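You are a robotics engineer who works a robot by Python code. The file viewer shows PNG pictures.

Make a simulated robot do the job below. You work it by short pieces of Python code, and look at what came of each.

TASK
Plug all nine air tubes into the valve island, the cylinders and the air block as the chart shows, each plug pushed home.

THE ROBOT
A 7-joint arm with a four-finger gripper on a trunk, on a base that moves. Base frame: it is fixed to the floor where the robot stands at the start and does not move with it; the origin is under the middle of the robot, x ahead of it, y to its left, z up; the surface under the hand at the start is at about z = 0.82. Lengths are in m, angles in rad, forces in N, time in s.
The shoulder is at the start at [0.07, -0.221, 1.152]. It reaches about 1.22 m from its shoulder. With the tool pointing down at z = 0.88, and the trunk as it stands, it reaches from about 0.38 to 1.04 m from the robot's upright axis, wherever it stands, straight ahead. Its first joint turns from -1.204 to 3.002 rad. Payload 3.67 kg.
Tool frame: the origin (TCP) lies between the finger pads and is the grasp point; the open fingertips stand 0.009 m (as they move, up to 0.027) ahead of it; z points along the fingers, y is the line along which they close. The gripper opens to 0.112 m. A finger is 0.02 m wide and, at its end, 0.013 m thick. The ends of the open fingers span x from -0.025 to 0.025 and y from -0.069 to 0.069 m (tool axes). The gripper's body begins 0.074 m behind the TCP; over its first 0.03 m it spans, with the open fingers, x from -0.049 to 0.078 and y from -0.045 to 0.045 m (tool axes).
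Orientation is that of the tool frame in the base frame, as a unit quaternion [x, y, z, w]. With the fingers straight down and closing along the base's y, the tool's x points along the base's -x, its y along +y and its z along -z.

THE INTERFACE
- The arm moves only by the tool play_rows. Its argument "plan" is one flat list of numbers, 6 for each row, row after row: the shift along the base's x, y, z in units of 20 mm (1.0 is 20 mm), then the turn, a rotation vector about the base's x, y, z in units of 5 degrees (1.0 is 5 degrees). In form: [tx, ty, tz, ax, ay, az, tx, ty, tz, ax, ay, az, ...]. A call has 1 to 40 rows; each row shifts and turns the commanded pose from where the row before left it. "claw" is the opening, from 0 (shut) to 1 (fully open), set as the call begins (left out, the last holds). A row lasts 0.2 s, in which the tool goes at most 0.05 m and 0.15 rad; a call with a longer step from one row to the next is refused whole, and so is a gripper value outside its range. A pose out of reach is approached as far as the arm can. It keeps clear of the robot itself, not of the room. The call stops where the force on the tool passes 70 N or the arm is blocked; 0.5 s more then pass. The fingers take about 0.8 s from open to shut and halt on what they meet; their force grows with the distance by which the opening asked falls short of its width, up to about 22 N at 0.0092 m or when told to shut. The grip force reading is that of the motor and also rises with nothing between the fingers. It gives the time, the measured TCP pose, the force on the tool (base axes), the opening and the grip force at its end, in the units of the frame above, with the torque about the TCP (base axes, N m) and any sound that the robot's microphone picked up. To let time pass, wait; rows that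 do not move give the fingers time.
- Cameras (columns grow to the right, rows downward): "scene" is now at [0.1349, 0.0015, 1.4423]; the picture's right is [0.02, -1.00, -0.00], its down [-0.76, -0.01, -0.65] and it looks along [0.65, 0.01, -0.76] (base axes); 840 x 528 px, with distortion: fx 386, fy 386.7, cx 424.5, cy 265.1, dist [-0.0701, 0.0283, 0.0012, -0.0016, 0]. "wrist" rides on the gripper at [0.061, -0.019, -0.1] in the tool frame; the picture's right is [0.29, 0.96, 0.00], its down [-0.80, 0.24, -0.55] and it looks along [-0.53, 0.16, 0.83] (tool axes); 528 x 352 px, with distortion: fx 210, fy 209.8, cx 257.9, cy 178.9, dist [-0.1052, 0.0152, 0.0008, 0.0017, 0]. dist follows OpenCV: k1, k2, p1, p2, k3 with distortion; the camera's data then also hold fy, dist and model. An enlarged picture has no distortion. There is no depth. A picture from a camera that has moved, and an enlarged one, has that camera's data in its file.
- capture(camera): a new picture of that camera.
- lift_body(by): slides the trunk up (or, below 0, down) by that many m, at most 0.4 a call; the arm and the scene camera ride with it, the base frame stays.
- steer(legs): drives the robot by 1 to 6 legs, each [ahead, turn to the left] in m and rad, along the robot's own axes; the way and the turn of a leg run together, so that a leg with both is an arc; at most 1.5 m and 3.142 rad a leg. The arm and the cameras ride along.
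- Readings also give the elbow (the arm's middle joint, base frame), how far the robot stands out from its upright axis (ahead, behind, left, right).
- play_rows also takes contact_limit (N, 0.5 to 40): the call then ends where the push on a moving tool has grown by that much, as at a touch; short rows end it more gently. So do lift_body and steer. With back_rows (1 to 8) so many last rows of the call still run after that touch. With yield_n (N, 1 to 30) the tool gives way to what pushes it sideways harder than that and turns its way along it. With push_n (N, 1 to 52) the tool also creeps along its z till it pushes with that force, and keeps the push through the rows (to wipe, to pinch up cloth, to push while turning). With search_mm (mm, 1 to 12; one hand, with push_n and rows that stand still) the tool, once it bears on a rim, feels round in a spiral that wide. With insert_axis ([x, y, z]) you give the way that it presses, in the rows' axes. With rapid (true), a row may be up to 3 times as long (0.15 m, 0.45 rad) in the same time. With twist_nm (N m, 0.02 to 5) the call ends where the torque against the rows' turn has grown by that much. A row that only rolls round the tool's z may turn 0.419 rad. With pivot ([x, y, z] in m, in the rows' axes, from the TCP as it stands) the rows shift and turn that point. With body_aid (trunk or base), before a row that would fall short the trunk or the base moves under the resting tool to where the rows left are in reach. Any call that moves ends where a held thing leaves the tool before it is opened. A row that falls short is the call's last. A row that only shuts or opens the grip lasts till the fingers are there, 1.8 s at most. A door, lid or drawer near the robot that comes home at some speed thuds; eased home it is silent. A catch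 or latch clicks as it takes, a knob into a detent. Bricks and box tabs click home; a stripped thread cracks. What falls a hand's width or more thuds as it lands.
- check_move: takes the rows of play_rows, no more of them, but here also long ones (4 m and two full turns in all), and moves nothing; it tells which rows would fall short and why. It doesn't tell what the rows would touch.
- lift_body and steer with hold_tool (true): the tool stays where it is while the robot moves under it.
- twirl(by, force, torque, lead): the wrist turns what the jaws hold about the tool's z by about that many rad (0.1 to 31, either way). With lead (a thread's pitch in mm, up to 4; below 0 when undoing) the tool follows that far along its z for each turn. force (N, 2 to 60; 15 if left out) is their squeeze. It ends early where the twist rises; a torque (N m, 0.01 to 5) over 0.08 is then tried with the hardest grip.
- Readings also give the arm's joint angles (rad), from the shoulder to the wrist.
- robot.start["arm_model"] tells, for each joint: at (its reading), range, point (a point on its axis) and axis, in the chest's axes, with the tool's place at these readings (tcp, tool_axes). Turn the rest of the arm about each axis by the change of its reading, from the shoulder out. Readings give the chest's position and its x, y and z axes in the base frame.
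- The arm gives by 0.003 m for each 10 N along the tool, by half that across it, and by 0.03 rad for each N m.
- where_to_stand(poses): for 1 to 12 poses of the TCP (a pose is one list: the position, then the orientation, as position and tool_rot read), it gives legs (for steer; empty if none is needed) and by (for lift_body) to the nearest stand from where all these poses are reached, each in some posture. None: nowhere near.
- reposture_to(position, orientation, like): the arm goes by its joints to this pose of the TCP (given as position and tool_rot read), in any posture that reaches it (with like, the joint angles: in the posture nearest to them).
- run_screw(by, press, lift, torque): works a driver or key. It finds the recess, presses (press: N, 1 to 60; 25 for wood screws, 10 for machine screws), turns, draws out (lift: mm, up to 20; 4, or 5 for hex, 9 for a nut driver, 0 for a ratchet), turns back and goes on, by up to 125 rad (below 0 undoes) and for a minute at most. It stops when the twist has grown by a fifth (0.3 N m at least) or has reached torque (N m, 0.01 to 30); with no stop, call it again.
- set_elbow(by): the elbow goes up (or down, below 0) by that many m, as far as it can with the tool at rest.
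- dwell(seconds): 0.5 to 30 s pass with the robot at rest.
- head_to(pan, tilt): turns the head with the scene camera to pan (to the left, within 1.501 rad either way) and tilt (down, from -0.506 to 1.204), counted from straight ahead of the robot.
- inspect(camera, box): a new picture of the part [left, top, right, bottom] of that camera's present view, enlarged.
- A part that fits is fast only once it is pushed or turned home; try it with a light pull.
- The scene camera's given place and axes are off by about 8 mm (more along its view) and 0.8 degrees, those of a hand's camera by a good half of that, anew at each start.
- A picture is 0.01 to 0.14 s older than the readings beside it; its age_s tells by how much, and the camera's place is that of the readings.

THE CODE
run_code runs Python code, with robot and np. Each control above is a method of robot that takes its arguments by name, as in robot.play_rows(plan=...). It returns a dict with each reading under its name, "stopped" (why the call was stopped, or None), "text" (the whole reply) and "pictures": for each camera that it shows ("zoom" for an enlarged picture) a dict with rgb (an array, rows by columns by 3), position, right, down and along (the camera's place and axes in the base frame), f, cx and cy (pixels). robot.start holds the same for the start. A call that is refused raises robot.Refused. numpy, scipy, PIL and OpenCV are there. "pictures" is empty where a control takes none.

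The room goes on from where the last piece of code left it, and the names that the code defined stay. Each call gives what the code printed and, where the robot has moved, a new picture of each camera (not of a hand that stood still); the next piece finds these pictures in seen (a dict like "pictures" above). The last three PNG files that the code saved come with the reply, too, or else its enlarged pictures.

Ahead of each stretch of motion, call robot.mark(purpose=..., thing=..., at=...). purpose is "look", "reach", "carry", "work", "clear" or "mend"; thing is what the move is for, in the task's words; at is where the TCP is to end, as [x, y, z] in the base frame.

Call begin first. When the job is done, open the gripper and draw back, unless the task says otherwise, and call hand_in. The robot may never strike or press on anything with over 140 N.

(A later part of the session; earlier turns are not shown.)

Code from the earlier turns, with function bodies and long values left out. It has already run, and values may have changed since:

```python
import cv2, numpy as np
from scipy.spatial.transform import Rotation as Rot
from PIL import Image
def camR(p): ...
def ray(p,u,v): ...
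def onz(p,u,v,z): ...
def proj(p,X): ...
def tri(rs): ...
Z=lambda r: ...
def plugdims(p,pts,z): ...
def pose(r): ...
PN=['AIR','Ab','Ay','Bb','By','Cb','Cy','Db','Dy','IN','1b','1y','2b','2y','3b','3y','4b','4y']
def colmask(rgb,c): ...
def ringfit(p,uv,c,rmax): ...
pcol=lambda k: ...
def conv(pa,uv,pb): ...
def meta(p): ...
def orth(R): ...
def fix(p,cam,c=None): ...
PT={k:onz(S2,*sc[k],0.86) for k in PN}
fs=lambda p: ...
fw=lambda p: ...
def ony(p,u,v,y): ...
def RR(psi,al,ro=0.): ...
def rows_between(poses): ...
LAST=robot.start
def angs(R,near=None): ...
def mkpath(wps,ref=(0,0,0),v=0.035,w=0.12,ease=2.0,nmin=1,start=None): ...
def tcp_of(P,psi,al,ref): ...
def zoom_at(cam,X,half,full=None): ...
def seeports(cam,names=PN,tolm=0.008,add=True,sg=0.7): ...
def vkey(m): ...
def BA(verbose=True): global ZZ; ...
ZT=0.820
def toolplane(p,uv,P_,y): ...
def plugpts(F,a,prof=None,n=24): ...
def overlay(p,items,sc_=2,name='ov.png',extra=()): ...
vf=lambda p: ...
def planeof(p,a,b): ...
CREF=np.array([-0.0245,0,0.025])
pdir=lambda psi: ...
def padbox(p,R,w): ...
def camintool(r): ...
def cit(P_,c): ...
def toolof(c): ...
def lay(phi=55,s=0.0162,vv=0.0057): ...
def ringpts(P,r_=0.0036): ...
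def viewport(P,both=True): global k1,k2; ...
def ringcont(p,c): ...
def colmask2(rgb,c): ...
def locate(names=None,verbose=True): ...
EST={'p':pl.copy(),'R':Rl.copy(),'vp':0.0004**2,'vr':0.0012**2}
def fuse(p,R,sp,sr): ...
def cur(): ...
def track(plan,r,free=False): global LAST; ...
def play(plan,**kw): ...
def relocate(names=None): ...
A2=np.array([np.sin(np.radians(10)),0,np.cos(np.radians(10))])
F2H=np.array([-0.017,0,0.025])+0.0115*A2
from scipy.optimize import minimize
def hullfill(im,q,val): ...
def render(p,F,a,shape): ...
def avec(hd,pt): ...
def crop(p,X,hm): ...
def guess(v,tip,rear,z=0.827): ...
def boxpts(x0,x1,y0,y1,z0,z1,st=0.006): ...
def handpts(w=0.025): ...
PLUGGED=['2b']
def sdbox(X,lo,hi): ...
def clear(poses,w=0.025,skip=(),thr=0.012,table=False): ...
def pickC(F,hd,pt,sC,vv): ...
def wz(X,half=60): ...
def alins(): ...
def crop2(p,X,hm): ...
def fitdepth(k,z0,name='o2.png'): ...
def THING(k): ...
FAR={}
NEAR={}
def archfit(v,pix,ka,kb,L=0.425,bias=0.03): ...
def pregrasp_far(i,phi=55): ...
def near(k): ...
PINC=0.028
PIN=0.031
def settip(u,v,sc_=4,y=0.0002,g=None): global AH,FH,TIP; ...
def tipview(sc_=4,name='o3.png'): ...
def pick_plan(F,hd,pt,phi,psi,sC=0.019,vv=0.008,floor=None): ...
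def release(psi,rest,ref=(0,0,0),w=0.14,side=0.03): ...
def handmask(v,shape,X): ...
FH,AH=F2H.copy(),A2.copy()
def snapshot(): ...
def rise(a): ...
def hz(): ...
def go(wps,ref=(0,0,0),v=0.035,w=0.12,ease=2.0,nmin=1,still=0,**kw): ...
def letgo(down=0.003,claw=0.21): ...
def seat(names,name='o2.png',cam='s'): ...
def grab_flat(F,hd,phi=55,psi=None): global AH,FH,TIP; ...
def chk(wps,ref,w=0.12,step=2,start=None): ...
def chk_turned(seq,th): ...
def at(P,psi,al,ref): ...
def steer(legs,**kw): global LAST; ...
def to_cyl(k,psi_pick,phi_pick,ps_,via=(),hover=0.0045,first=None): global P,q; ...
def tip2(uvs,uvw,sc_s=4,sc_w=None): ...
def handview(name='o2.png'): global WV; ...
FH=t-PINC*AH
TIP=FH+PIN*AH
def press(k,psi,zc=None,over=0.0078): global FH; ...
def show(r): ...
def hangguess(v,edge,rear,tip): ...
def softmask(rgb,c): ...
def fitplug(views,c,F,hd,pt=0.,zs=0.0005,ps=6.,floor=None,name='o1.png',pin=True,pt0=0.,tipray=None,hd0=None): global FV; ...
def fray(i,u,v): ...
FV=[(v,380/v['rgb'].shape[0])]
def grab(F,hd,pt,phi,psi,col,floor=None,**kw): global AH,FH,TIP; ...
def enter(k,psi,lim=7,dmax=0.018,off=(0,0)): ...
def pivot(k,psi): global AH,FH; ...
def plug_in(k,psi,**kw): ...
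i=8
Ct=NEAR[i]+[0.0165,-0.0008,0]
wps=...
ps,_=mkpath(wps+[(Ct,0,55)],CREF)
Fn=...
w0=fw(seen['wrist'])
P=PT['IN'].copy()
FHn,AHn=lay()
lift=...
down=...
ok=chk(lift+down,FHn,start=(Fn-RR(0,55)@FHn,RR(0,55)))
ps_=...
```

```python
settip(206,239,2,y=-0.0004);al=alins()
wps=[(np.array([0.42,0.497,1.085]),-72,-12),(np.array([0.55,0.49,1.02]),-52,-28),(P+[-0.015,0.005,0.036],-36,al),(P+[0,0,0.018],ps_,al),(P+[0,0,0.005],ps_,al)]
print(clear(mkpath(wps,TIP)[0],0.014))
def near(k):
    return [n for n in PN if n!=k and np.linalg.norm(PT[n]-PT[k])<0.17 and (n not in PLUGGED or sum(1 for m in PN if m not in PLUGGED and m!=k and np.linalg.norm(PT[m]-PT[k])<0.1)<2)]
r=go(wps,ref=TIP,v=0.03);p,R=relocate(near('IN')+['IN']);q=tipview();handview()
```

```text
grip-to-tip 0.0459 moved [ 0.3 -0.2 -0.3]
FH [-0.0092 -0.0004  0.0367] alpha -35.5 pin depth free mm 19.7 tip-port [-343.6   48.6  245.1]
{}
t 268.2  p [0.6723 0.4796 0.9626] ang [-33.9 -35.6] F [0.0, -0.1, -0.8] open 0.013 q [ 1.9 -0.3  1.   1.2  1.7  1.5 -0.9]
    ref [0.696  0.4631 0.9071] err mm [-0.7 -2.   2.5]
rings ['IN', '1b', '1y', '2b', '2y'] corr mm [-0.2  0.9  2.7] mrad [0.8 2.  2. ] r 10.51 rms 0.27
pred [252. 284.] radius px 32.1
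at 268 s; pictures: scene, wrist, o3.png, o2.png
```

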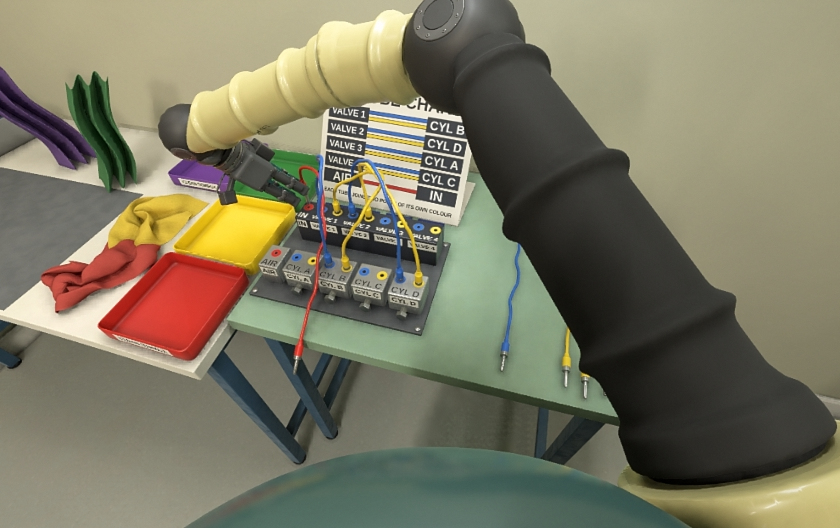

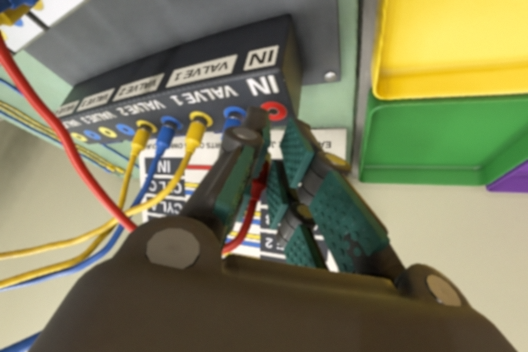

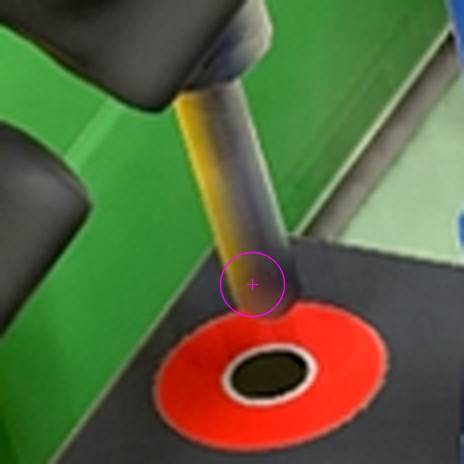

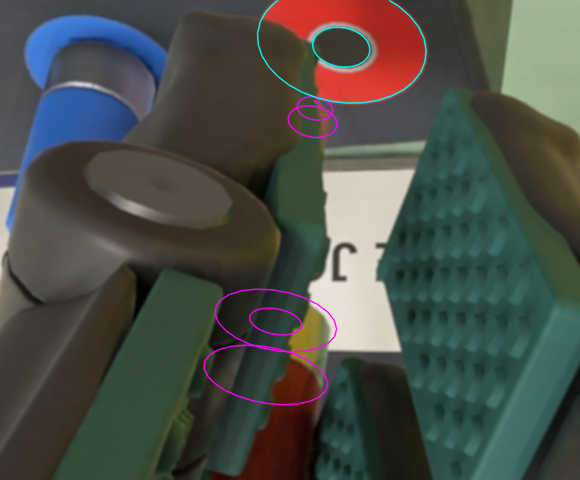

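```python
settip(267,289,y=-0.0015)
ok=plug_in('IN',ps_);print(ok)
k2=fs(zoom_at('s',np.array([0.39,0.365,0.78]),70));Image.fromarray(k2['rgb']).save('o1.png')
```

```text
grip-to-tip 0.0464 moved [-0.5 -1.1  0.8]
FH [-0.0092 -0.0015  0.0372] alpha -34.4 pin depth free mm 20.7 tip-port [-0.5 -3.1  8.4]
t 270.6  p [0.6736 0.4823 0.9376] ang [-34.1 -34.6] F [-0.2, -1.2, 4.0] open 0.013 q [ 1.9 -0.3  1.   1.2  1.7  1.5 -0.9]
rings ['1y', '2b', '2y'] corr mm [ 6.9 -3.9  0.3] mrad [  2.9 104.6   1.5] r 10.58 rms 0.4
tip vs port [  2.5  -3.  -20.1]
t 272.5  p [0.6755 0.4798 0.9419] ang [-34.4 -11.9] F [0.3, -0.1, 0.1] open 0.0175 q [ 1.8 -0.2  1.2  1.2  1.8  1.4 -1. ]
    ref [0.6935 0.4679 0.9264] err mm [-3.2  2.8 -1.5]
plug collar above port mm 12.0 score -0.89 expected 11.4
t 273.1  p [0.6755 0.4797 0.9419] ang [-34.4 -11.8] F [0.0, 0.18, -0.06] open 0.0135 q [ 1.8 -0.2  1.2  1.2  1.8  1.4 -1. ]
t 274.9  p [0.6778 0.4791 0.9306] ang [-34.  -10.2] F [-2.19, 3.97, 15.86] open 0.0135 q [ 1.8 -0.2  1.2  1.2  1.8  1.4 -1. ] heard: snap
    ref [0.6955 0.4673 0.8996] err mm [-1.3  2.3  7.8]
t 275.8  p [0.6778 0.4784 0.9309] ang [-33.9  -9.4] F [-2.73, 4.61, -1.33] open 0.0135 q [ 1.8 -0.2  1.2  1.2  1.8  1.4 -1. ]
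t 276.5  p [0.6781 0.4786 0.932 ] ang [-34.   -9.3] F [-3.52, 5.21, -5.85] open 0.0135 q [ 1.8 -0.2  1.2  1.2  1.8  1.4 -1. ]
push N 15.86 pull N -5.85 collar mm -0.0 1.1
t 277.6  p [0.6803 0.4778 0.9346] ang [-34. -10.] F [0.04, 0.01, 0.02] open 0.0236 q [ 1.8 -0.2  1.2  1.2  1.8  1.4 -1. ]
rings ['1y', '2b', '2y'] corr mm [0.2 0.3 0.4] mrad [ 0.1  0.2 -2. ] r 10.37 rms 0.24
plug collar above port mm 2.0 score -0.6 expected 0.0
True
at 278 s; pictures: scene, wrist, o2.png, o1.png
```

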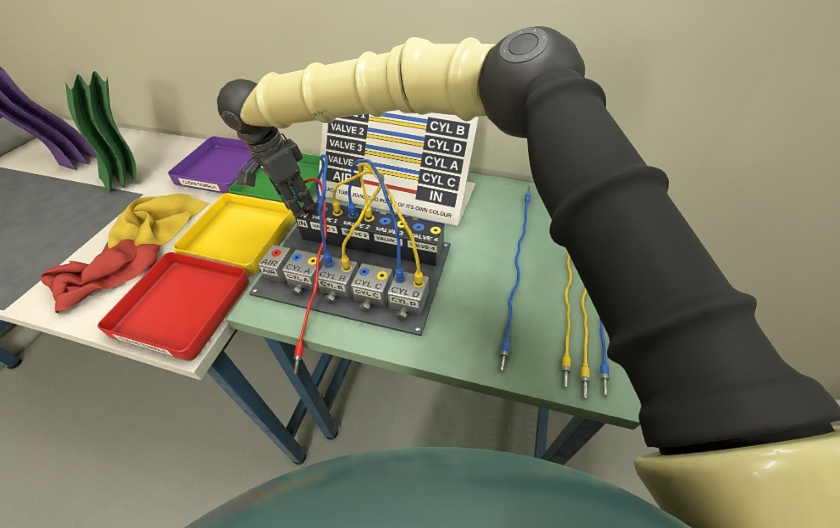

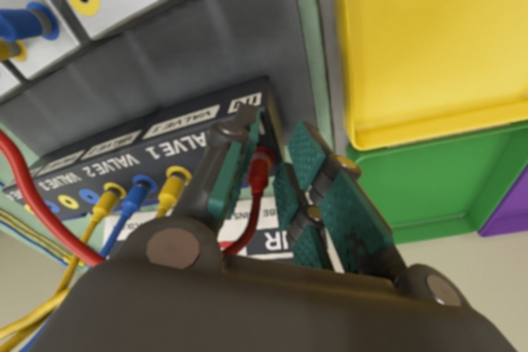

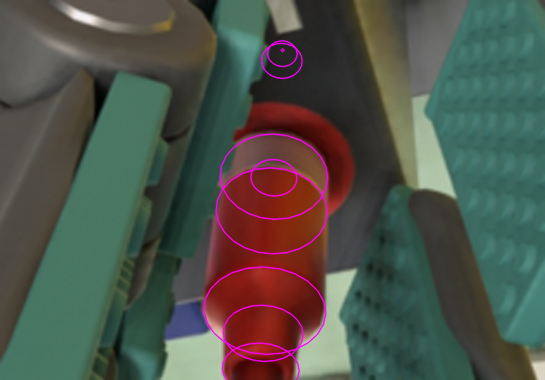

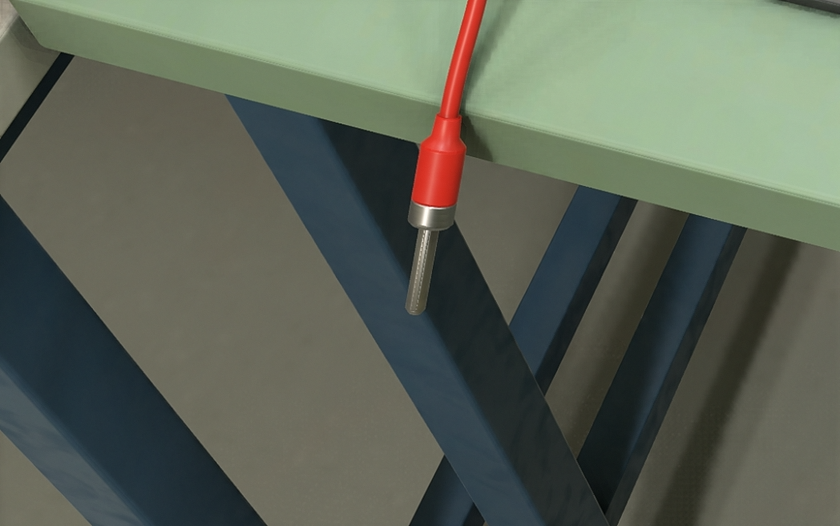

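```python
def relocate(names=None):
    c=toolof(robot.capture(camera='wrist')['pictures']['wrist']);pl,Rl=locate(names)
    if np.linalg.norm(pl-c[0])>0.004 or Rot.from_matrix(Rl@c[1].T).magnitude()>0.009: print('ring fit rejected');return cur()
    EST['vp']+=0.0003**2;fuse(pl,Rl,0.0003,0.0012);return cur()
E=onz(k2,450,116,0.824);print(E);tr=ray(k2,416,304);best=None
for pt_ in np.arange(20,70,1.):
    for hd_ in np.arange(-200,-150,1.):
        e=np.linalg.norm(np.cross(E+0.062*avec(hd_,pt_)-tr[0],tr[1]))
        if best is None or e<best[0]: best=(e,hd_,pt_)
print(best);_,hd,pt=best;Fg=E+0.034*avec(hd,pt)
Fn,hd,pt=fitplug([k2],'r',Fg,hd,pt,ps=10,zs=1,pt0=pt,pin=False,tipray=tr,name='o3.png');Fn=Fg if np.linalg.norm(Fn-Fg)>0.006 else Fn
psi=hd+180;phi=12
Ct,vv_,_,_=pick_plan(Fn,hd,pt,phi,psi,floor=0,sC=0.0185,vv=0.0065);print(Ct,clear([at(Ct,psi,phi,CREF)],thr=0.03,table=True))
```

```text
[0.4196 0.3612 0.824 ]
(np.float64(7.43759271651281e-05), np.float64(-180.0), np.float64(43.0))
plug F [0.3944 0.3616 0.8006] heading -180.4 pitch 44.6 cost -379
[0.4121 0.3614 0.809 ] {('finger', 'table'): (0.0055, 0)}
at 278 s; pictures: o3.png
```

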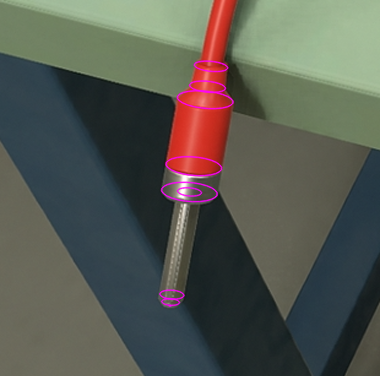

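```python
phi=14;Ct,vv_,_,_=pick_plan(Fn,hd,pt,phi,psi,floor=0,sC=0.0185,vv=0.0065)
wps=release(ps_,[(np.array([0.56,0.50,1.0]),-20,-2),(np.array([0.43,0.41,0.92]),-4,10),(Ct+0.02*vv_+[0,0,0.025],psi,phi),(Ct+0.017*vv_+[0,0,0.006],psi,phi)],CREF)
ps,_=mkpath(wps,CREF);print(clear(ps[2:],thr=0.025,table=True))
if chk(wps,CREF):
    robot.mark(purpose='reach',thing='second plug of red tube',at=tcp_of(Ct,psi,phi,CREF))
    r=go(wps,ref=CREF)
    k1=wz(Fn);k2=fs(zoom_at('s',Fn,70));Fn,hd,pt=fitplug([k2,k1],'r',Fn,hd,pt,ps=4,zs=1,pt0=pt,pin=False)
```

```text
{('finger', '1b'): (0.0219, 0), ('finger', 'IN'): (0.0103, 0), ('finger', 'table'): (0.0208, 14)}
17 rows; every row is in reach
t 281.3  p [0.3811 0.3614 0.857 ] ang [-0.6 14.1] F [-1.0, -0.6, 0.6] open 0.0236 q [ 1.7  0.   1.3  1.9  1.8  1.2 -1.1]
    ref [0.3988 0.3612 0.8268] err mm [-1.4 -0.3 -0.3]
plug F [0.4004 0.364  0.7858] heading -180.3 pitch 47.0 cost -404
at 281 s; pictures: scene, wrist, o1.png
```

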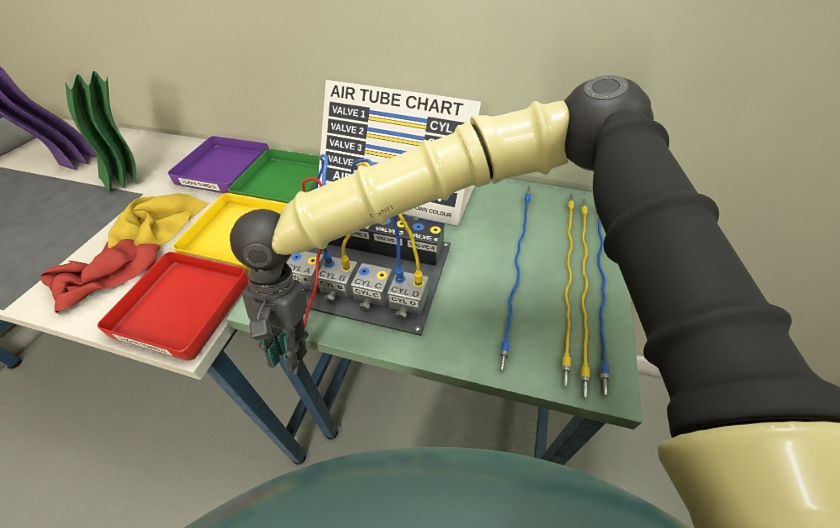

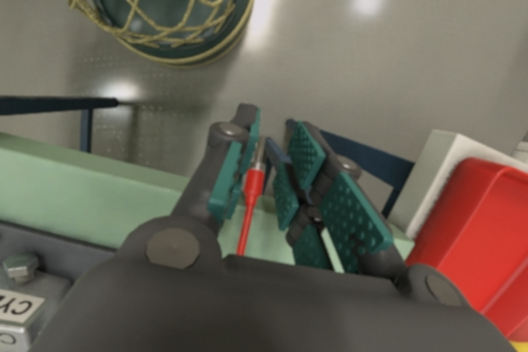

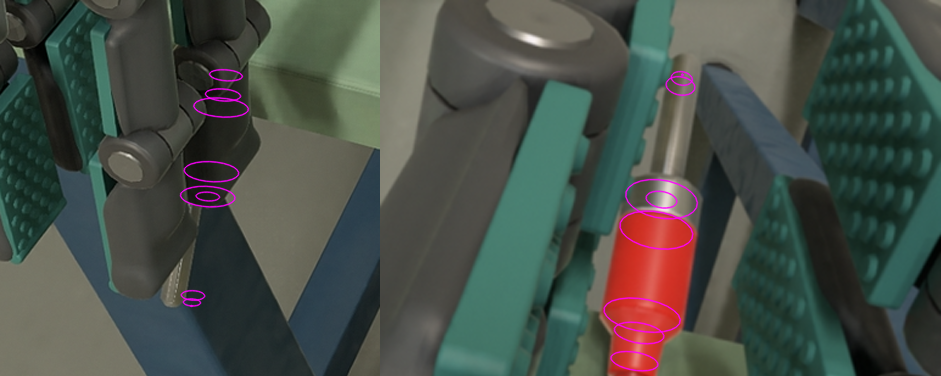

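```python
tr=fray(0,172,297)
Fn,hd,pt=fitplug([k2,k1],'r',np.array([0.3944,0.3616,0.8006]),-180,44,ps=3,zs=1,pt0=43.5,pin=False,tipray=tr,name='o0.png')
psi=0;Ct,vv_,_,_=pick_plan(Fn,hd,pt,phi,psi,floor=0,sC=0.0185,vv=0.0065);cl=clear([at(Ct,psi,phi,CREF)],thr=0.03,table=True);print(cl)
if np.linalg.norm(Fn-[0.3944,0.3616,0.8006])<0.004 and min(v_[0] for v_ in cl.values())>0.0035 and grab(Fn,hd,pt,phi,psi,'r',floor=0,sC=0.0185,vv=0.0065):
    ps_=-15
    to_cyl('AIR',psi,phi+7,ps_,via=[(np.array([0.39,0.385,0.86]),-3,2),(np.array([0.46,0.45,0.90]),-10,-20)],first=[-0.006,0,0.035],hover=0.008)
```

```text
plug F [0.398  0.3644 0.7908] heading -182.7 pitch 40.5 cost -392
{('finger', 'table'): (-0.0007, 0), ('link', 'table'): (0.0192, 0)}
at 281 s; pictures: o0.png
```

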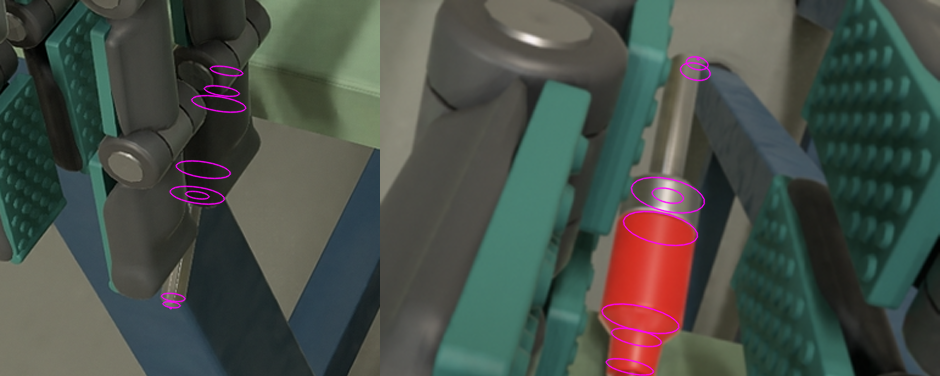

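```python
print(tri([tr,fray(1,685-380,66)]))
def fitplug(views,c,F,hd,pt=0.,zs=0.0005,ps=6.,floor=None,name='o1.png',pin=True,pt0=0.,tipray=None,hd0=None):
    global FV
    floor=ZT if floor is None else floor
    vs=[crop(v,F,0.05) for v in views];obs=[(softmask(v['rgb'],c),softmask(v['rgb'],'g'),handmask(v,v['rgb'].shape[:2],F-0.012*avec(hd,pt)),(((F-v['position'])@v['along'])/v['f']*1000)**2) for i,v in enumerate(vs)]
    def un(x): a=avec(x[3],x[4]);return x[:3]/1000+0.012*a,a
    def cost(x):
        F_,a=un(x);e=0
        for v,(oc,og,vis,k) in zip(vs,obs):
            mc,mm=render(v,F_,a,oc.shape)
            e+=k*(vis*mc*(1-2*oc)).sum()+k*(vis*mm*oc).sum()
            if pin: e+=k*0.5*(vis*mm*(2*og-1)).sum()
        for t_ in (tipray or []): e+=20*(np.linalg.norm(np.cross(F_+PINC*a-t_[0],t_[1]))*1000)**2
        if hd0 is not None: e+=((x[3]-hd0)/2)**2
        low=min(F_[2]-0.007*np.hypot(*a[:2]),F_[2]-0.025*a[2]-0.007*np.hypot(*a[:2]),F_[2]+PINC*a[2]-0.003 if (F_+PINC*a)[0]>0.422 else 9)
        return e+((low-floor)/zs)**2+((x[4]-pt0)/ps)**2
    x=np.r_[(F-0.012*avec(hd,pt))*1000,hd,pt]
    for st in(1.,0.5,0.25):
        s=minimize(cost,x,method='Nelder-Mead',options=dict(initial_simplex=x+np.r_[np.zeros((1,5)),np.diag([3,3,2,8,4])*st],xatol=0.05,fatol=0.05,maxfev=400));x=s.x
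    F_,a=un(x);print('plug F',F_,'heading',round(x[3],1),'pitch',round(x[4],1),'cost',round(s.fun))
    ims=[];FV=[]
    for v in vs:
        sc_=380/v['rgb'].shape[0];overlay(v,[(F_,a)],sc_=sc_,name=name);ims.append(np.array(Image.open(name))[:376]);FV.append((v,sc_))
    Image.fromarray(np.concatenate(ims,1)).save(name)
    return F_,x[3],x[4]
tw=fray(1,685-380,66)
Fn,hd,pt=fitplug([k2,k1],'r',np.array([0.3944,0.3616,0.8006]),-180,44,ps=3,zs=1,pt0=43.5,pin=False,tipray=[tr,tw],name='o0.png')
```

```text
(array([0.3752, 0.3629, 0.7777]), [np.float64(0.0005136876617118984), np.float64(0.0005136876617118587)])
plug F [0.3964 0.3627 0.7963] heading -180.1 pitch 40.8 cost -354
at 281 s; pictures: o0.png
```

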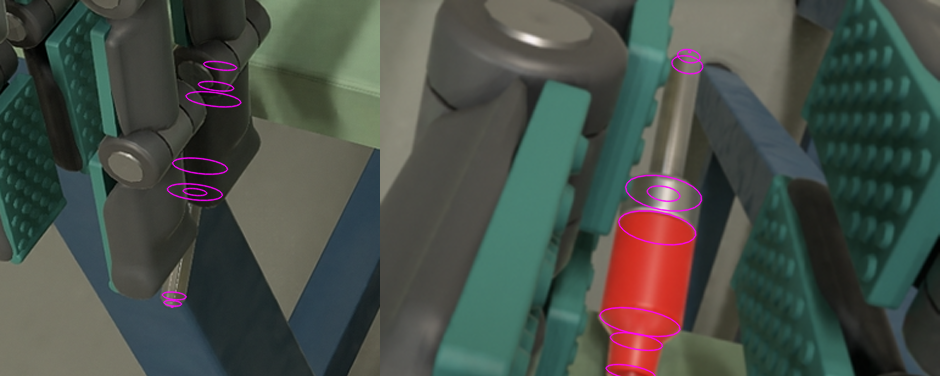

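```python
Fn=np.array([0.3955,0.3625,0.798]);pt=42;hd=-180;phi=12
Ct,vv_,_,_=pick_plan(Fn,hd,pt,phi,psi,floor=0,sC=0.018,vv=0.0062);cl=clear([at(Ct,psi,phi,CREF)],thr=0.03,table=True);print(cl)
if min(v_[0] for v_ in cl.values())>0.003 and grab(Fn,hd,pt,phi,psi,'r',floor=0,sC=0.018,vv=0.0062):
    ps_=-15
    to_cyl('AIR',psi,phi+7,ps_,via=[(np.array([0.39,0.385,0.86]),-3,2),(np.array([0.46,0.45,0.90]),-10,-20)],first=[-0.006,0,0.035],hover=0.008)
```

```text
{('finger', 'table'): (0.004, 0), ('link', 'table'): (0.0272, 0)}
t 282.9  p [0.3935 0.3626 0.8344] ang [ 0.1 12. ] F [-0.1, -1.0, 1.2] open 0.0236 q [ 1.7  0.   1.3  1.9  1.8  1.2 -1.2]
    ref [0.4123 0.3626 0.8049] err mm [-0.7  0.1 -0.6]
plug shift along, across mm 1 -1
FH [-0.0089 -0.0002  0.036 ] alpha -36.01738646629517
t 283.5  p [0.3932 0.3627 0.834 ] ang [ 0.2 12. ] F [-0.03, 0.29, -0.21] open 0.014 q [ 1.7  0.   1.3  1.9  1.8  1.2 -1.2]
alpha -36.01738646629517 {}
13 rows; every row is in reach
t 286.4  p [0.5392 0.4866 0.9419] ang [-15.2 -35.8] F [0.2, 0.0, -0.1] open 0.014 q [ 2.  -0.3  1.1  1.5  1.5  1.5 -0.8]
    ref [0.5663 0.4789 0.8869] err mm [-0.7 -0.4 -0.5]
rings ['Ab', 'Ay'] corr mm [1.3 0.4 2.4] mrad [ 0.3 -0.3  0.2] r 10.47 rms 0.16
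pred [274. 304.] radius px 34.8
at 286 s; pictures: scene, wrist, o1.png, o3.png, o2.png
```

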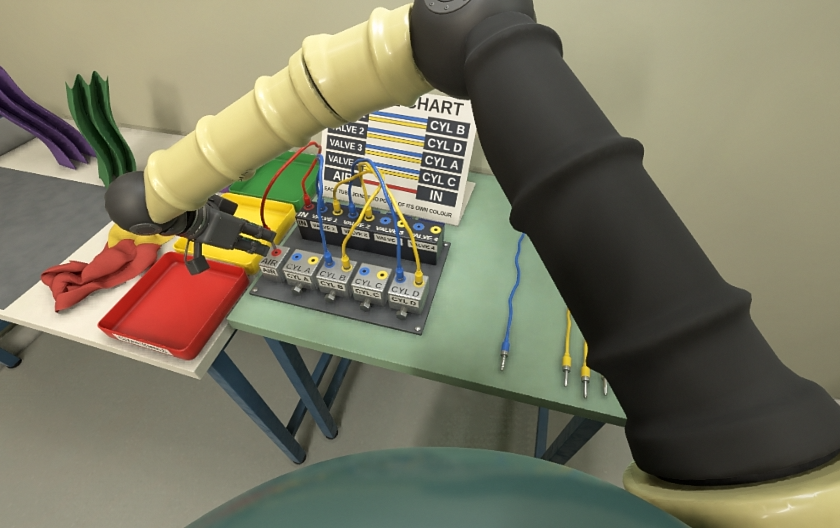

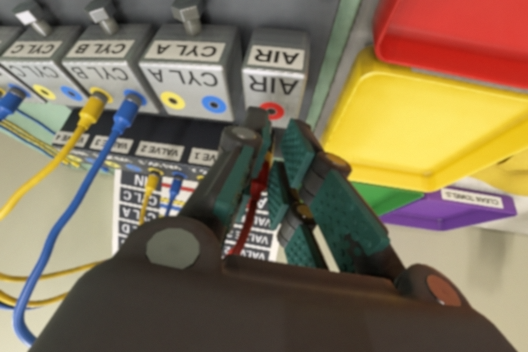

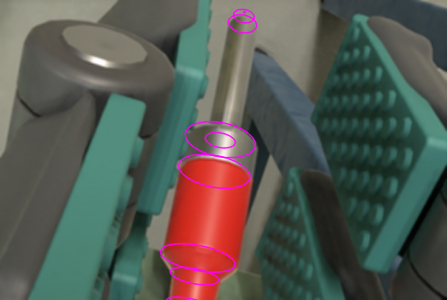

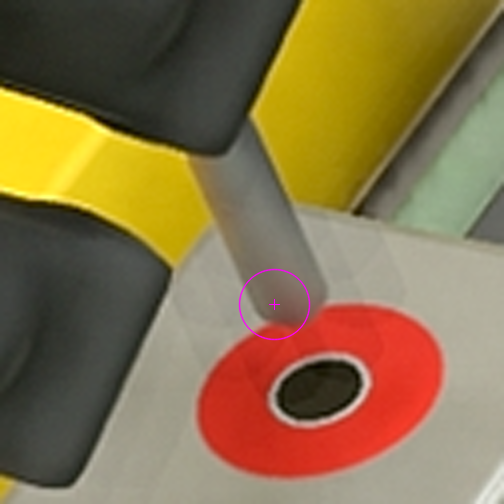

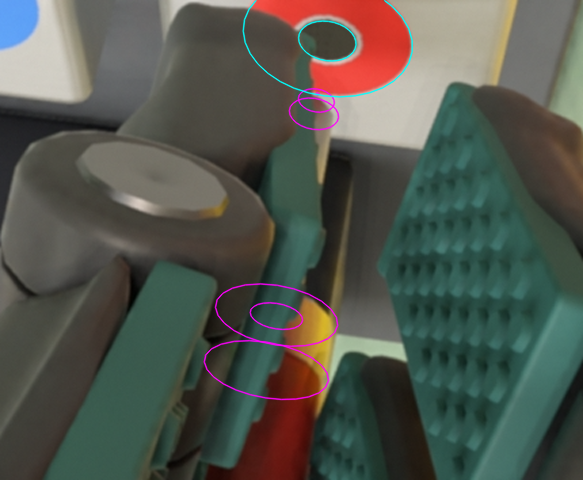

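```python
settip(292,293,y=-0.0005)
ok=plug_in('AIR',ps_);print(ok)
```

```text
grip-to-tip 0.0461 moved [-1.4 -0.3  1.1]
FH [-0.0094 -0.0005  0.0365] alpha -33.8 pin depth free mm 20.4 tip-port [ 1.2 -0.7  8.4]
t 288.2  p [0.54   0.4868 0.9181] ang [-14.9 -33.9] F [-1.6, 1.5, 3.0] open 0.014 q [ 1.9 -0.3  1.1  1.5  1.5  1.4 -0.8]
rings ['Ab', 'Ay'] corr mm [-0.1  0.6  0.4] mrad [-0.  -0.1  0.2] r 10.44 rms 0.17
tip vs port [  0.5  -0.  -16.1]
t 289.7  p [0.5469 0.4843 0.9275] ang [-14.8 -10. ] F [0.4, -0.1, 0.1] open 0.017 q [ 1.8 -0.2  1.3  1.5  1.7  1.4 -1.1]
    ref [0.5672 0.4789 0.9113] err mm [ 0.3 -0.4 -0.6]
plug collar above port mm 16.0 score -0.83 expected 15.4
t 290.2  p [0.5471 0.4841 0.9271] ang [-14.8  -9.9] F [0.21, -0.14, 0.11] open 0.0143 q [ 1.8 -0.2  1.3  1.5  1.7  1.4 -1.1]
t 292.0  p [0.5475 0.4847 0.9105] ang [-15.  -10.8] F [3.27, 2.08, 18.39] open 0.0143 q [ 1.8 -0.2  1.3  1.5  1.7  1.3 -1. ] heard: snap
    ref [0.5683 0.4793 0.8788] err mm [ 1.3 -0.   7.2]
t 292.9  p [0.5476 0.4849 0.9107] ang [-15.1  -9.6] F [0.75, 0.73, -2.65] open 0.0139 q [ 1.8 -0.2  1.3  1.5  1.7  1.3 -1.1]
push N 18.39 pull N -2.65 collar mm -0.6 -0.9
t 293.8  p [0.5462 0.4846 0.9144] ang [-15.1  -9.8] F [-0.13, 0.01, -0.16] open 0.0224 q [ 1.8 -0.2  1.3  1.5  1.7  1.3 -1. ]
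rings ['Ab', 'Ay'] corr mm [1.2 0.4 0.7] mrad [ 0.  -0.3  0.2] r 10.42 rms 0.13
plug collar above port mm 1.0 score -0.83 expected 0.0
True
at 294 s; pictures: scene, wrist, o2.png
```

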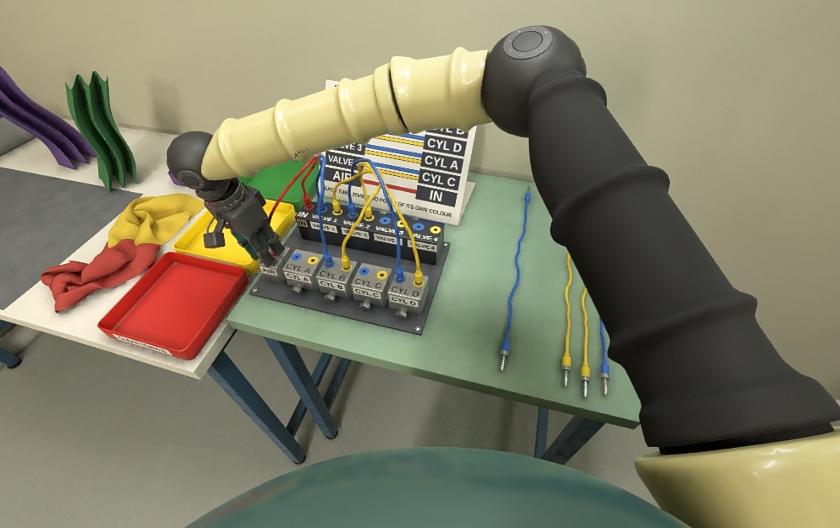

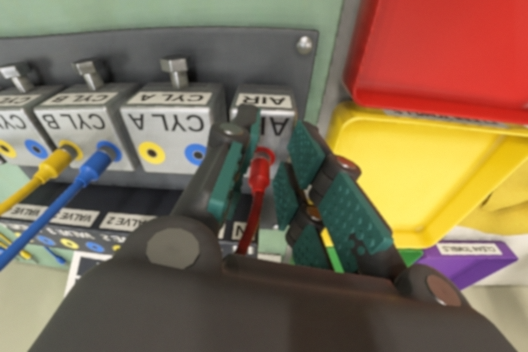

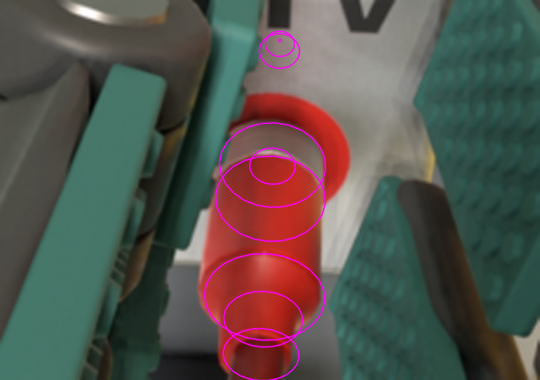

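```python
i=3;Ct,w2=pregrasp_far(i)
wps=release(ps_,[(np.array([0.455,0.40,0.97]),-22,-5),(np.array([0.46,0.15,0.98]),-60,2),(np.array([0.64,0.01,0.97]),-125,22),(np.array([0.86,-0.012,0.895]),-172,49),w2[-1]],CREF)
ps,_=mkpath(wps,CREF);print(clear(ps[2:],thr=0.03))
if chk(wps,CREF):
    robot.mark(purpose='reach',thing='far plug of blue tube for valve 3',at=tcp_of(Ct,-180,55,CREF))
    r=go(wps,ref=CREF,w=0.13)
    k1=wz(FAR[i]);Fn,hd,pt=fitplug([k1],'b',FAR[i],0,0,ps=1,zs=0.0003,pin=False);print((Fn-FAR[i])*1000)
    seat(PLUGGED);k3=Z(robot.inspect(camera='scene',box=[235,130,465,340]));Image.fromarray(k3['rgb']).save('o3.png')
```

```text
{('finger', 'AIR'): (0.011, 0)}
37 rows; every row is in reach
t 301.3  p [ 0.9356 -0.009   0.877 ] ang [-179.9   54.8] F [-0.1, 0.6, 0.2] open 0.0224 q [1.7 0.8 1.1 1.8 0.5 1.1 1.7]
    ref [ 0.9419 -0.0088  0.8426] err mm [-1.5  0.3  0.1]
plug F [ 0.9684 -0.0079  0.8271] heading -0.7 pitch 0.0 cost -351
[1.4786 1.2325 0.0991]
{'2b': np.float64(1.75), 'Db': np.float64(1.25), 'Dy': np.float64(1.25), '2y': np.float64(1.75), '1y': np.float64(1.25), 'By': np.float64(1.25), '1b': np.float64(1.25), 'Bb': np.float64(1.75), 'IN': np.float64(1.25), 'AIR': np.float64(1.25)}
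at 301 s; pictures: scene, wrist, o1.png, o2.png, o3.png
```

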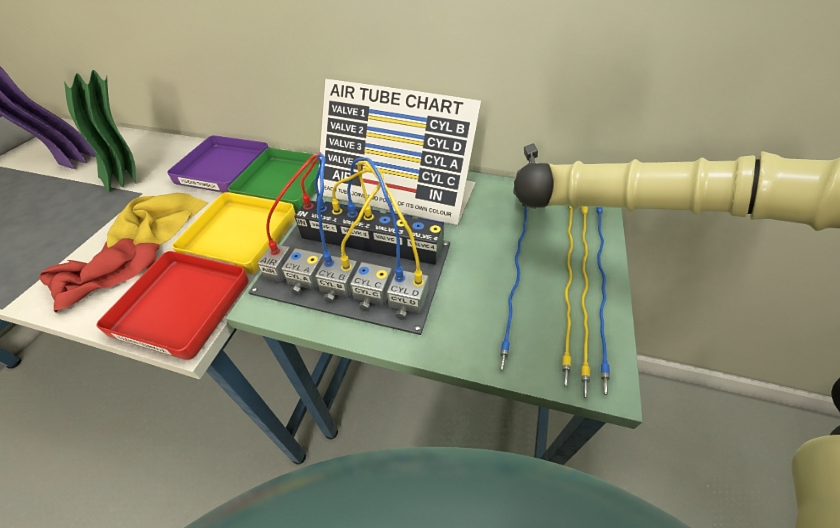

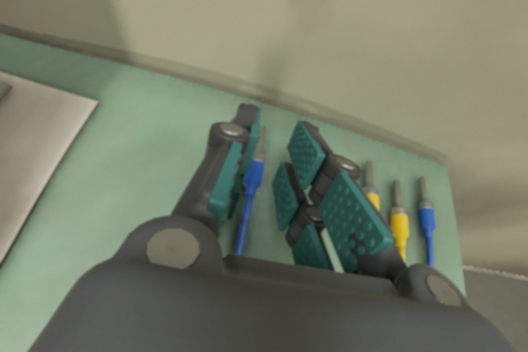

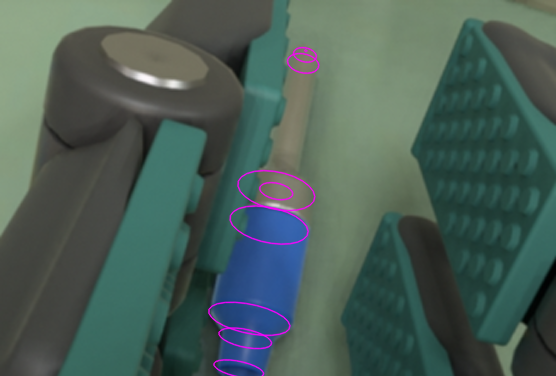

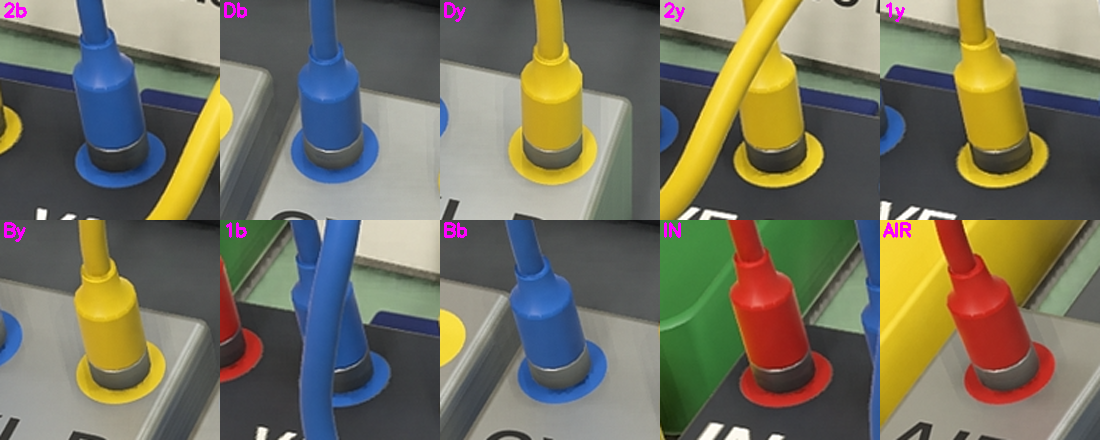

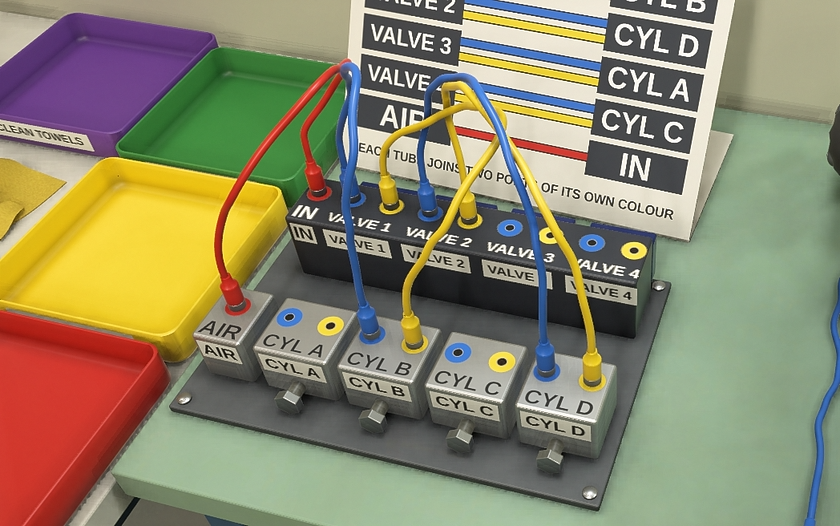

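```python
def arc_to_valve(k,Fn,ps_,hover=0.005):
    P=PT[k];y0=Fn[1]
    return [(Fn+[0.028,0,0.035],-180,50),(np.array([0.90,y0+0.12*(P[1]-y0),0.955]),-195,20),(np.array([0.785,y0+0.48*(P[1]-y0),0.97]),(-195+ps_)/2-2,-12),(P+[0.018,-0.045,0.032],ps_+3,-32),(P+[0.001,-0.003,0.018],ps_,-35),(P+[0,0,hover],ps_,-35)]
ps_=-245;P=PT['3b'].copy();wps=arc_to_valve('3b',Fn,ps_);FHn,AHn=lay();st=(Fn-RR(-180,55)@FHn,RR(-180,55))
ps,_=mkpath(wps,FHn+PIN*AHn,start=st);print(clear(ps,0.014,thr=0.02),np.round([np.linalg.norm(p_+R_@(FHn-0.034*AHn)-NEAR[3]-[0.034,0,0]) for p_,R_ in ps[::2]],2))
if chk(wps+[(P+[0,0,-0.03],ps_,-10)],FHn+PIN*AHn,start=st) and grab_flat(Fn,0):
    robot.mark(purpose='carry',thing=THING('3b'),at=tcp_of(P+[0,0,0.005],ps_,-35,TIP))
    r=go(wps,ref=TIP);p,R=relocate(near('3b'));q=tipview();handview()
```

```text
{} [0.42 0.41 0.4  0.38 0.37 0.36 0.36 0.36 0.36 0.36 0.37]
25 rows; every row is in reach
t 303.2 stopped in row 7: the force on the tool changed by p [ 0.9456 -0.0072  0.8563] ang [-179.9   55. ] F [-0.8, 0.0, 1.9] open 0.0224 q [1.7 0.7 1.1 1.8 0.5 1.1 1.7]
    ref [ 0.952  -0.0073  0.8218] err mm [0.9 0.6 4.7]
C [ 0.952  -0.0073  0.8218] FH [-0.0104 -0.0002  0.0352]
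t 303.8  p [ 0.9457 -0.0073  0.8561] ang [-179.9   55. ] F [-0.18, 0.28, 1.11] open 0.0136 q [1.7 0.7 1.1 1.8 0.5 1.1 1.7]
t 308.3  p [0.7081 0.2567 0.9592] ang [-244.8  -34.9] F [0.4, 0.7, 0.0] open 0.0136 q [1.6 0.5 1.5 1.7 2.  1.  2.4]
    ref [0.6959 0.2826 0.9053] err mm [-0.3 -1.2  0.7]
rings ['4y', '4b', '3y', 'Cy', 'Cb'] corr mm [-0.7 -0.4  0.4] mrad [-0.6  1.5  3.9] r 10.42 rms 0.26
pred [259. 305.] radius px 34.0
at 309 s; pictures: scene, wrist, o3.png, o2.png
```

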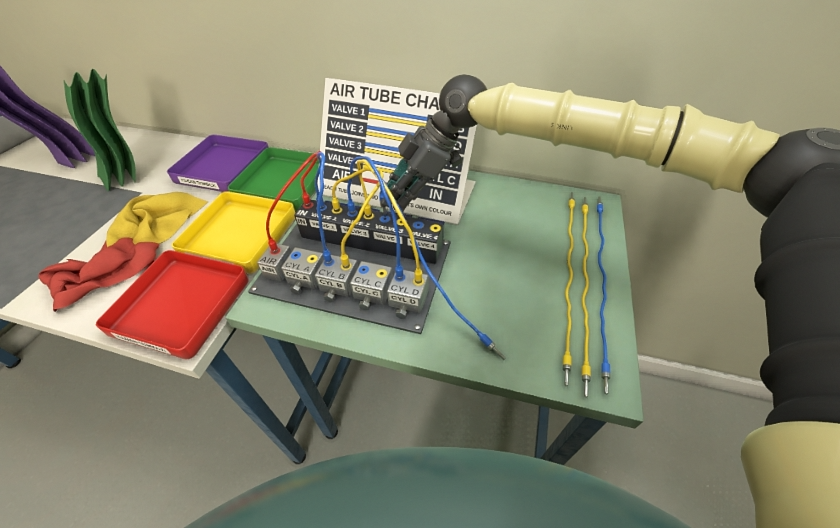

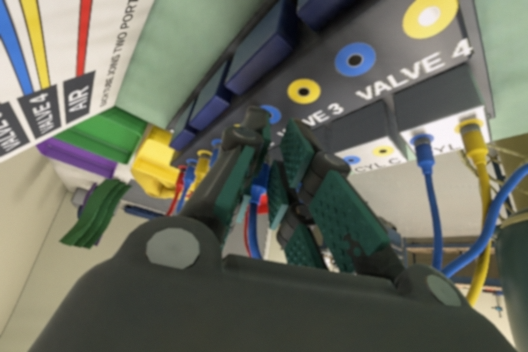

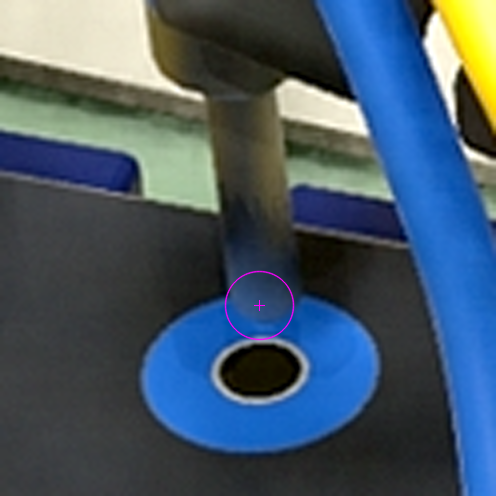

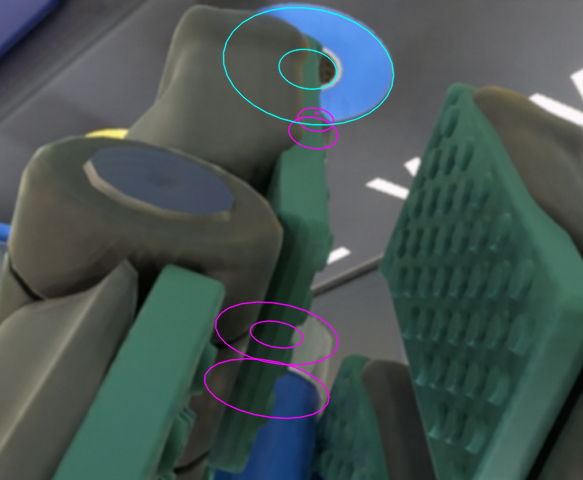

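```python
settip(265,288,y=-0.0009)
ok=plug_in('3b',ps_);print(ok)
k2=fs(zoom_at('s',np.array([0.49,0.02,0.83]),70));Image.fromarray(k2['rgb']).save('o1.png')
```

```text
grip-to-tip 0.0448 moved [-0.1 -0.7 -1.4]
FH [-0.0109 -0.0009  0.034 ] alpha -35.9 pin depth free mm 16.3 tip-port [-0.6 -1.7  7.6]
t 310.5  p [0.7077 0.2575 0.9363] ang [-245.1  -36. ] F [0.0, -2.3, 3.1] open 0.0136 q [1.6 0.6 1.5 1.7 2.  1.  2.4]
rings ['4y', '4b', '3y', 'Cy', 'Cb'] corr mm [-1.4 -1.1  0.6] mrad [3.5 0.9 1.9] r 10.41 rms 0.25
tip vs port [ -0.1  -0.1 -15. ]
t 312.3  p [0.7055 0.2649 0.9491] ang [-245.2   -9.9] F [0.5, 0.4, 0.0] open 0.0178 q [1.8 0.4 1.3 1.6 1.9 1.2 2.6]
    ref [0.6966 0.284  0.9328] err mm [ 0.4  0.1 -0.3]
plug collar above port mm 16.0 score -0.9 expected 16.5
t 312.9  p [0.7057 0.2649 0.9489] ang [-245.2   -9.9] F [-0.41, 0.06, -0.06] open 0.0133 q [1.8 0.4 1.3 1.6 1.9 1.2 2.6]
t 314.7  p [0.7065 0.2645 0.9341] ang [-245.1  -10.1] F [-0.25, -6.64, 18.72] open 0.0133 q [1.8 0.4 1.3 1.6 1.8 1.2 2.6] heard: snap
    ref [0.6976 0.2837 0.9007] err mm [ 1.4 -0.1  8.9]
t 315.6  p [0.706  0.2645 0.9335] ang [-245.  -10.] F [2.43, -1.56, -0.4] open 0.0133 q [1.8 0.4 1.3 1.6 1.8 1.2 2.6]
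t 316.3  p [0.7061 0.2646 0.9347] ang [-244.9   -9.9] F [2.2, -1.68, -3.89] open 0.0133 q [1.8 0.4 1.3 1.6 1.8 1.2 2.6]
push N 18.72 pull N -3.89 collar mm 1.1 1.7
t 317.2  p [0.706  0.2653 0.9368] ang [-244.9  -10. ] F [0.01, -0.02, 0.1] open 0.0238 q [1.8 0.4 1.3 1.6 1.9 1.2 2.6]
rings ['4b', '3y', '4y', 'Cy'] corr mm [-2.3 -1.   1.9] mrad [1.5 0.  2.1] r 10.46 rms 0.2
plug collar above port mm 2.0 score -0.33 expected 0.0
False
at 317 s; pictures: scene, wrist, o2.png, o1.png
```

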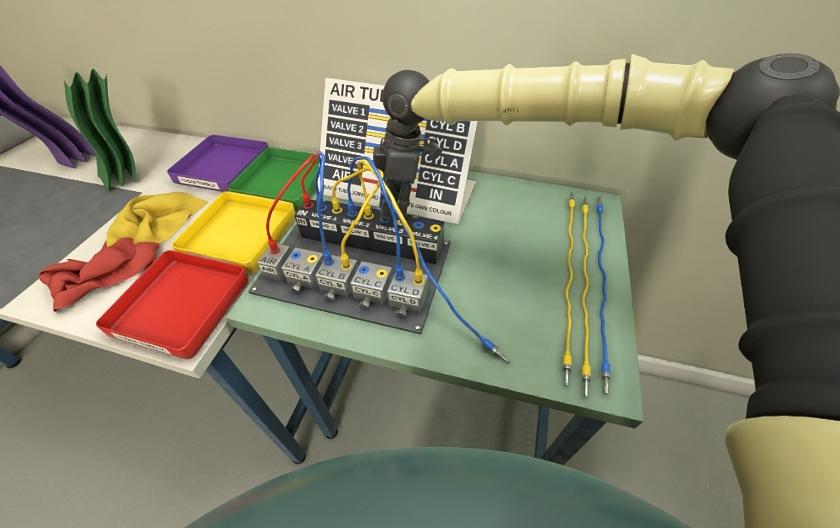

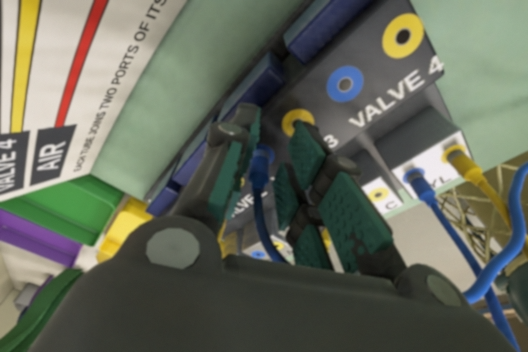

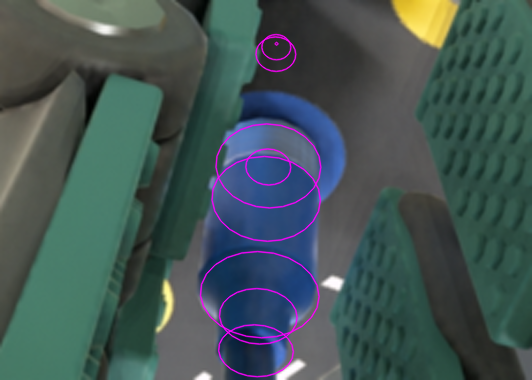

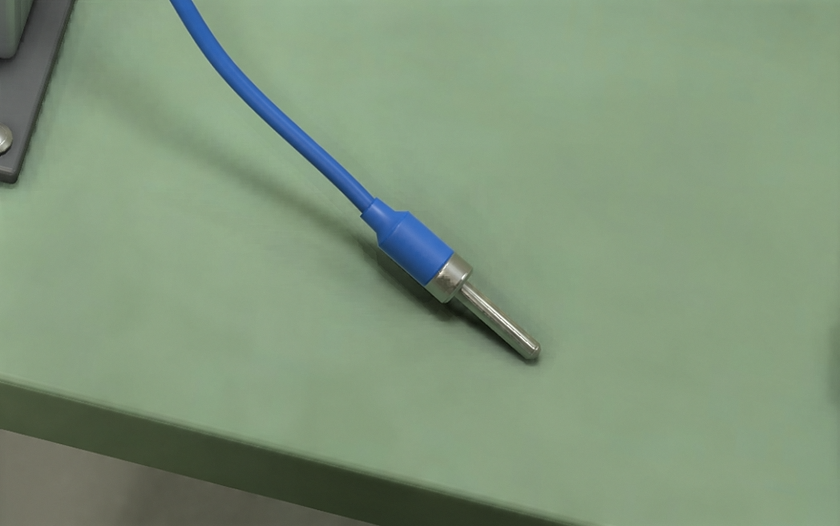

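```python
PLUGGED.append('3b')
tr=ray(k2,530,351);Fg,hd=guess(k2,(533,354),(369,208),0.828);Fn,hd,pt=fitplug([k2],'b',Fg,hd,9,ps=3,zs=0.0005,pt0=9,name='o3.png',tipray=[tr])
psi=hd+180-6;phi=44
Ct,vv_,_,_=pick_plan(Fn,hd,pt,phi,psi)
wps=release(ps_,[(np.array([0.725,0.14,1.0]),-180,0),(np.array([0.61,0.03,0.98]),-60,12),(Ct+[0.015,-0.005,0.08],psi-22,34),(Ct+0.012*vv_+[0,0,0.018],psi,phi)],CREF)
ps,_=mkpath(wps+[(Ct,psi,phi)],CREF,w=0.14);print(clear(ps[3:],thr=0.025))
if chk(wps+[(Ct,psi,phi)],CREF,w=0.14):
    robot.mark(purpose='reach',thing='second plug of blue tube from valve 3',at=tcp_of(Ct,psi,phi,CREF))
    r=go(wps,ref=CREF,w=0.14)
    k1=wz(Fn);k2=fs(zoom_at('s',Fn,70));Fn,hd,pt=fitplug([k2,k1],'b',Fn,hd,pt,ps=3,zs=0.0005,pt0=9);seat(['3b'])
```

```text
len 0.0663597483967594
plug F [0.4857 0.0069 0.8289] heading -117.1 pitch 12.6 cost -315
{}
45 rows; every row is in reach
t 326.7  p [0.4934 0.0218 0.8886] ang [56.9 44. ] F [-0.3, -0.4, 0.8] open 0.0238 q [ 1.6  0.5  1.3  2.   2.   1.9 -2.4]
    ref [0.4935 0.022  0.8536] err mm [-0.2 -0.6 -1.3]
plug F [0.4871 0.007  0.8297] heading -112.9 pitch 13.4 cost -367
{'3b': np.float64(1.25)}
at 327 s; pictures: scene, wrist, o3.png, o1.png, o2.png
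```

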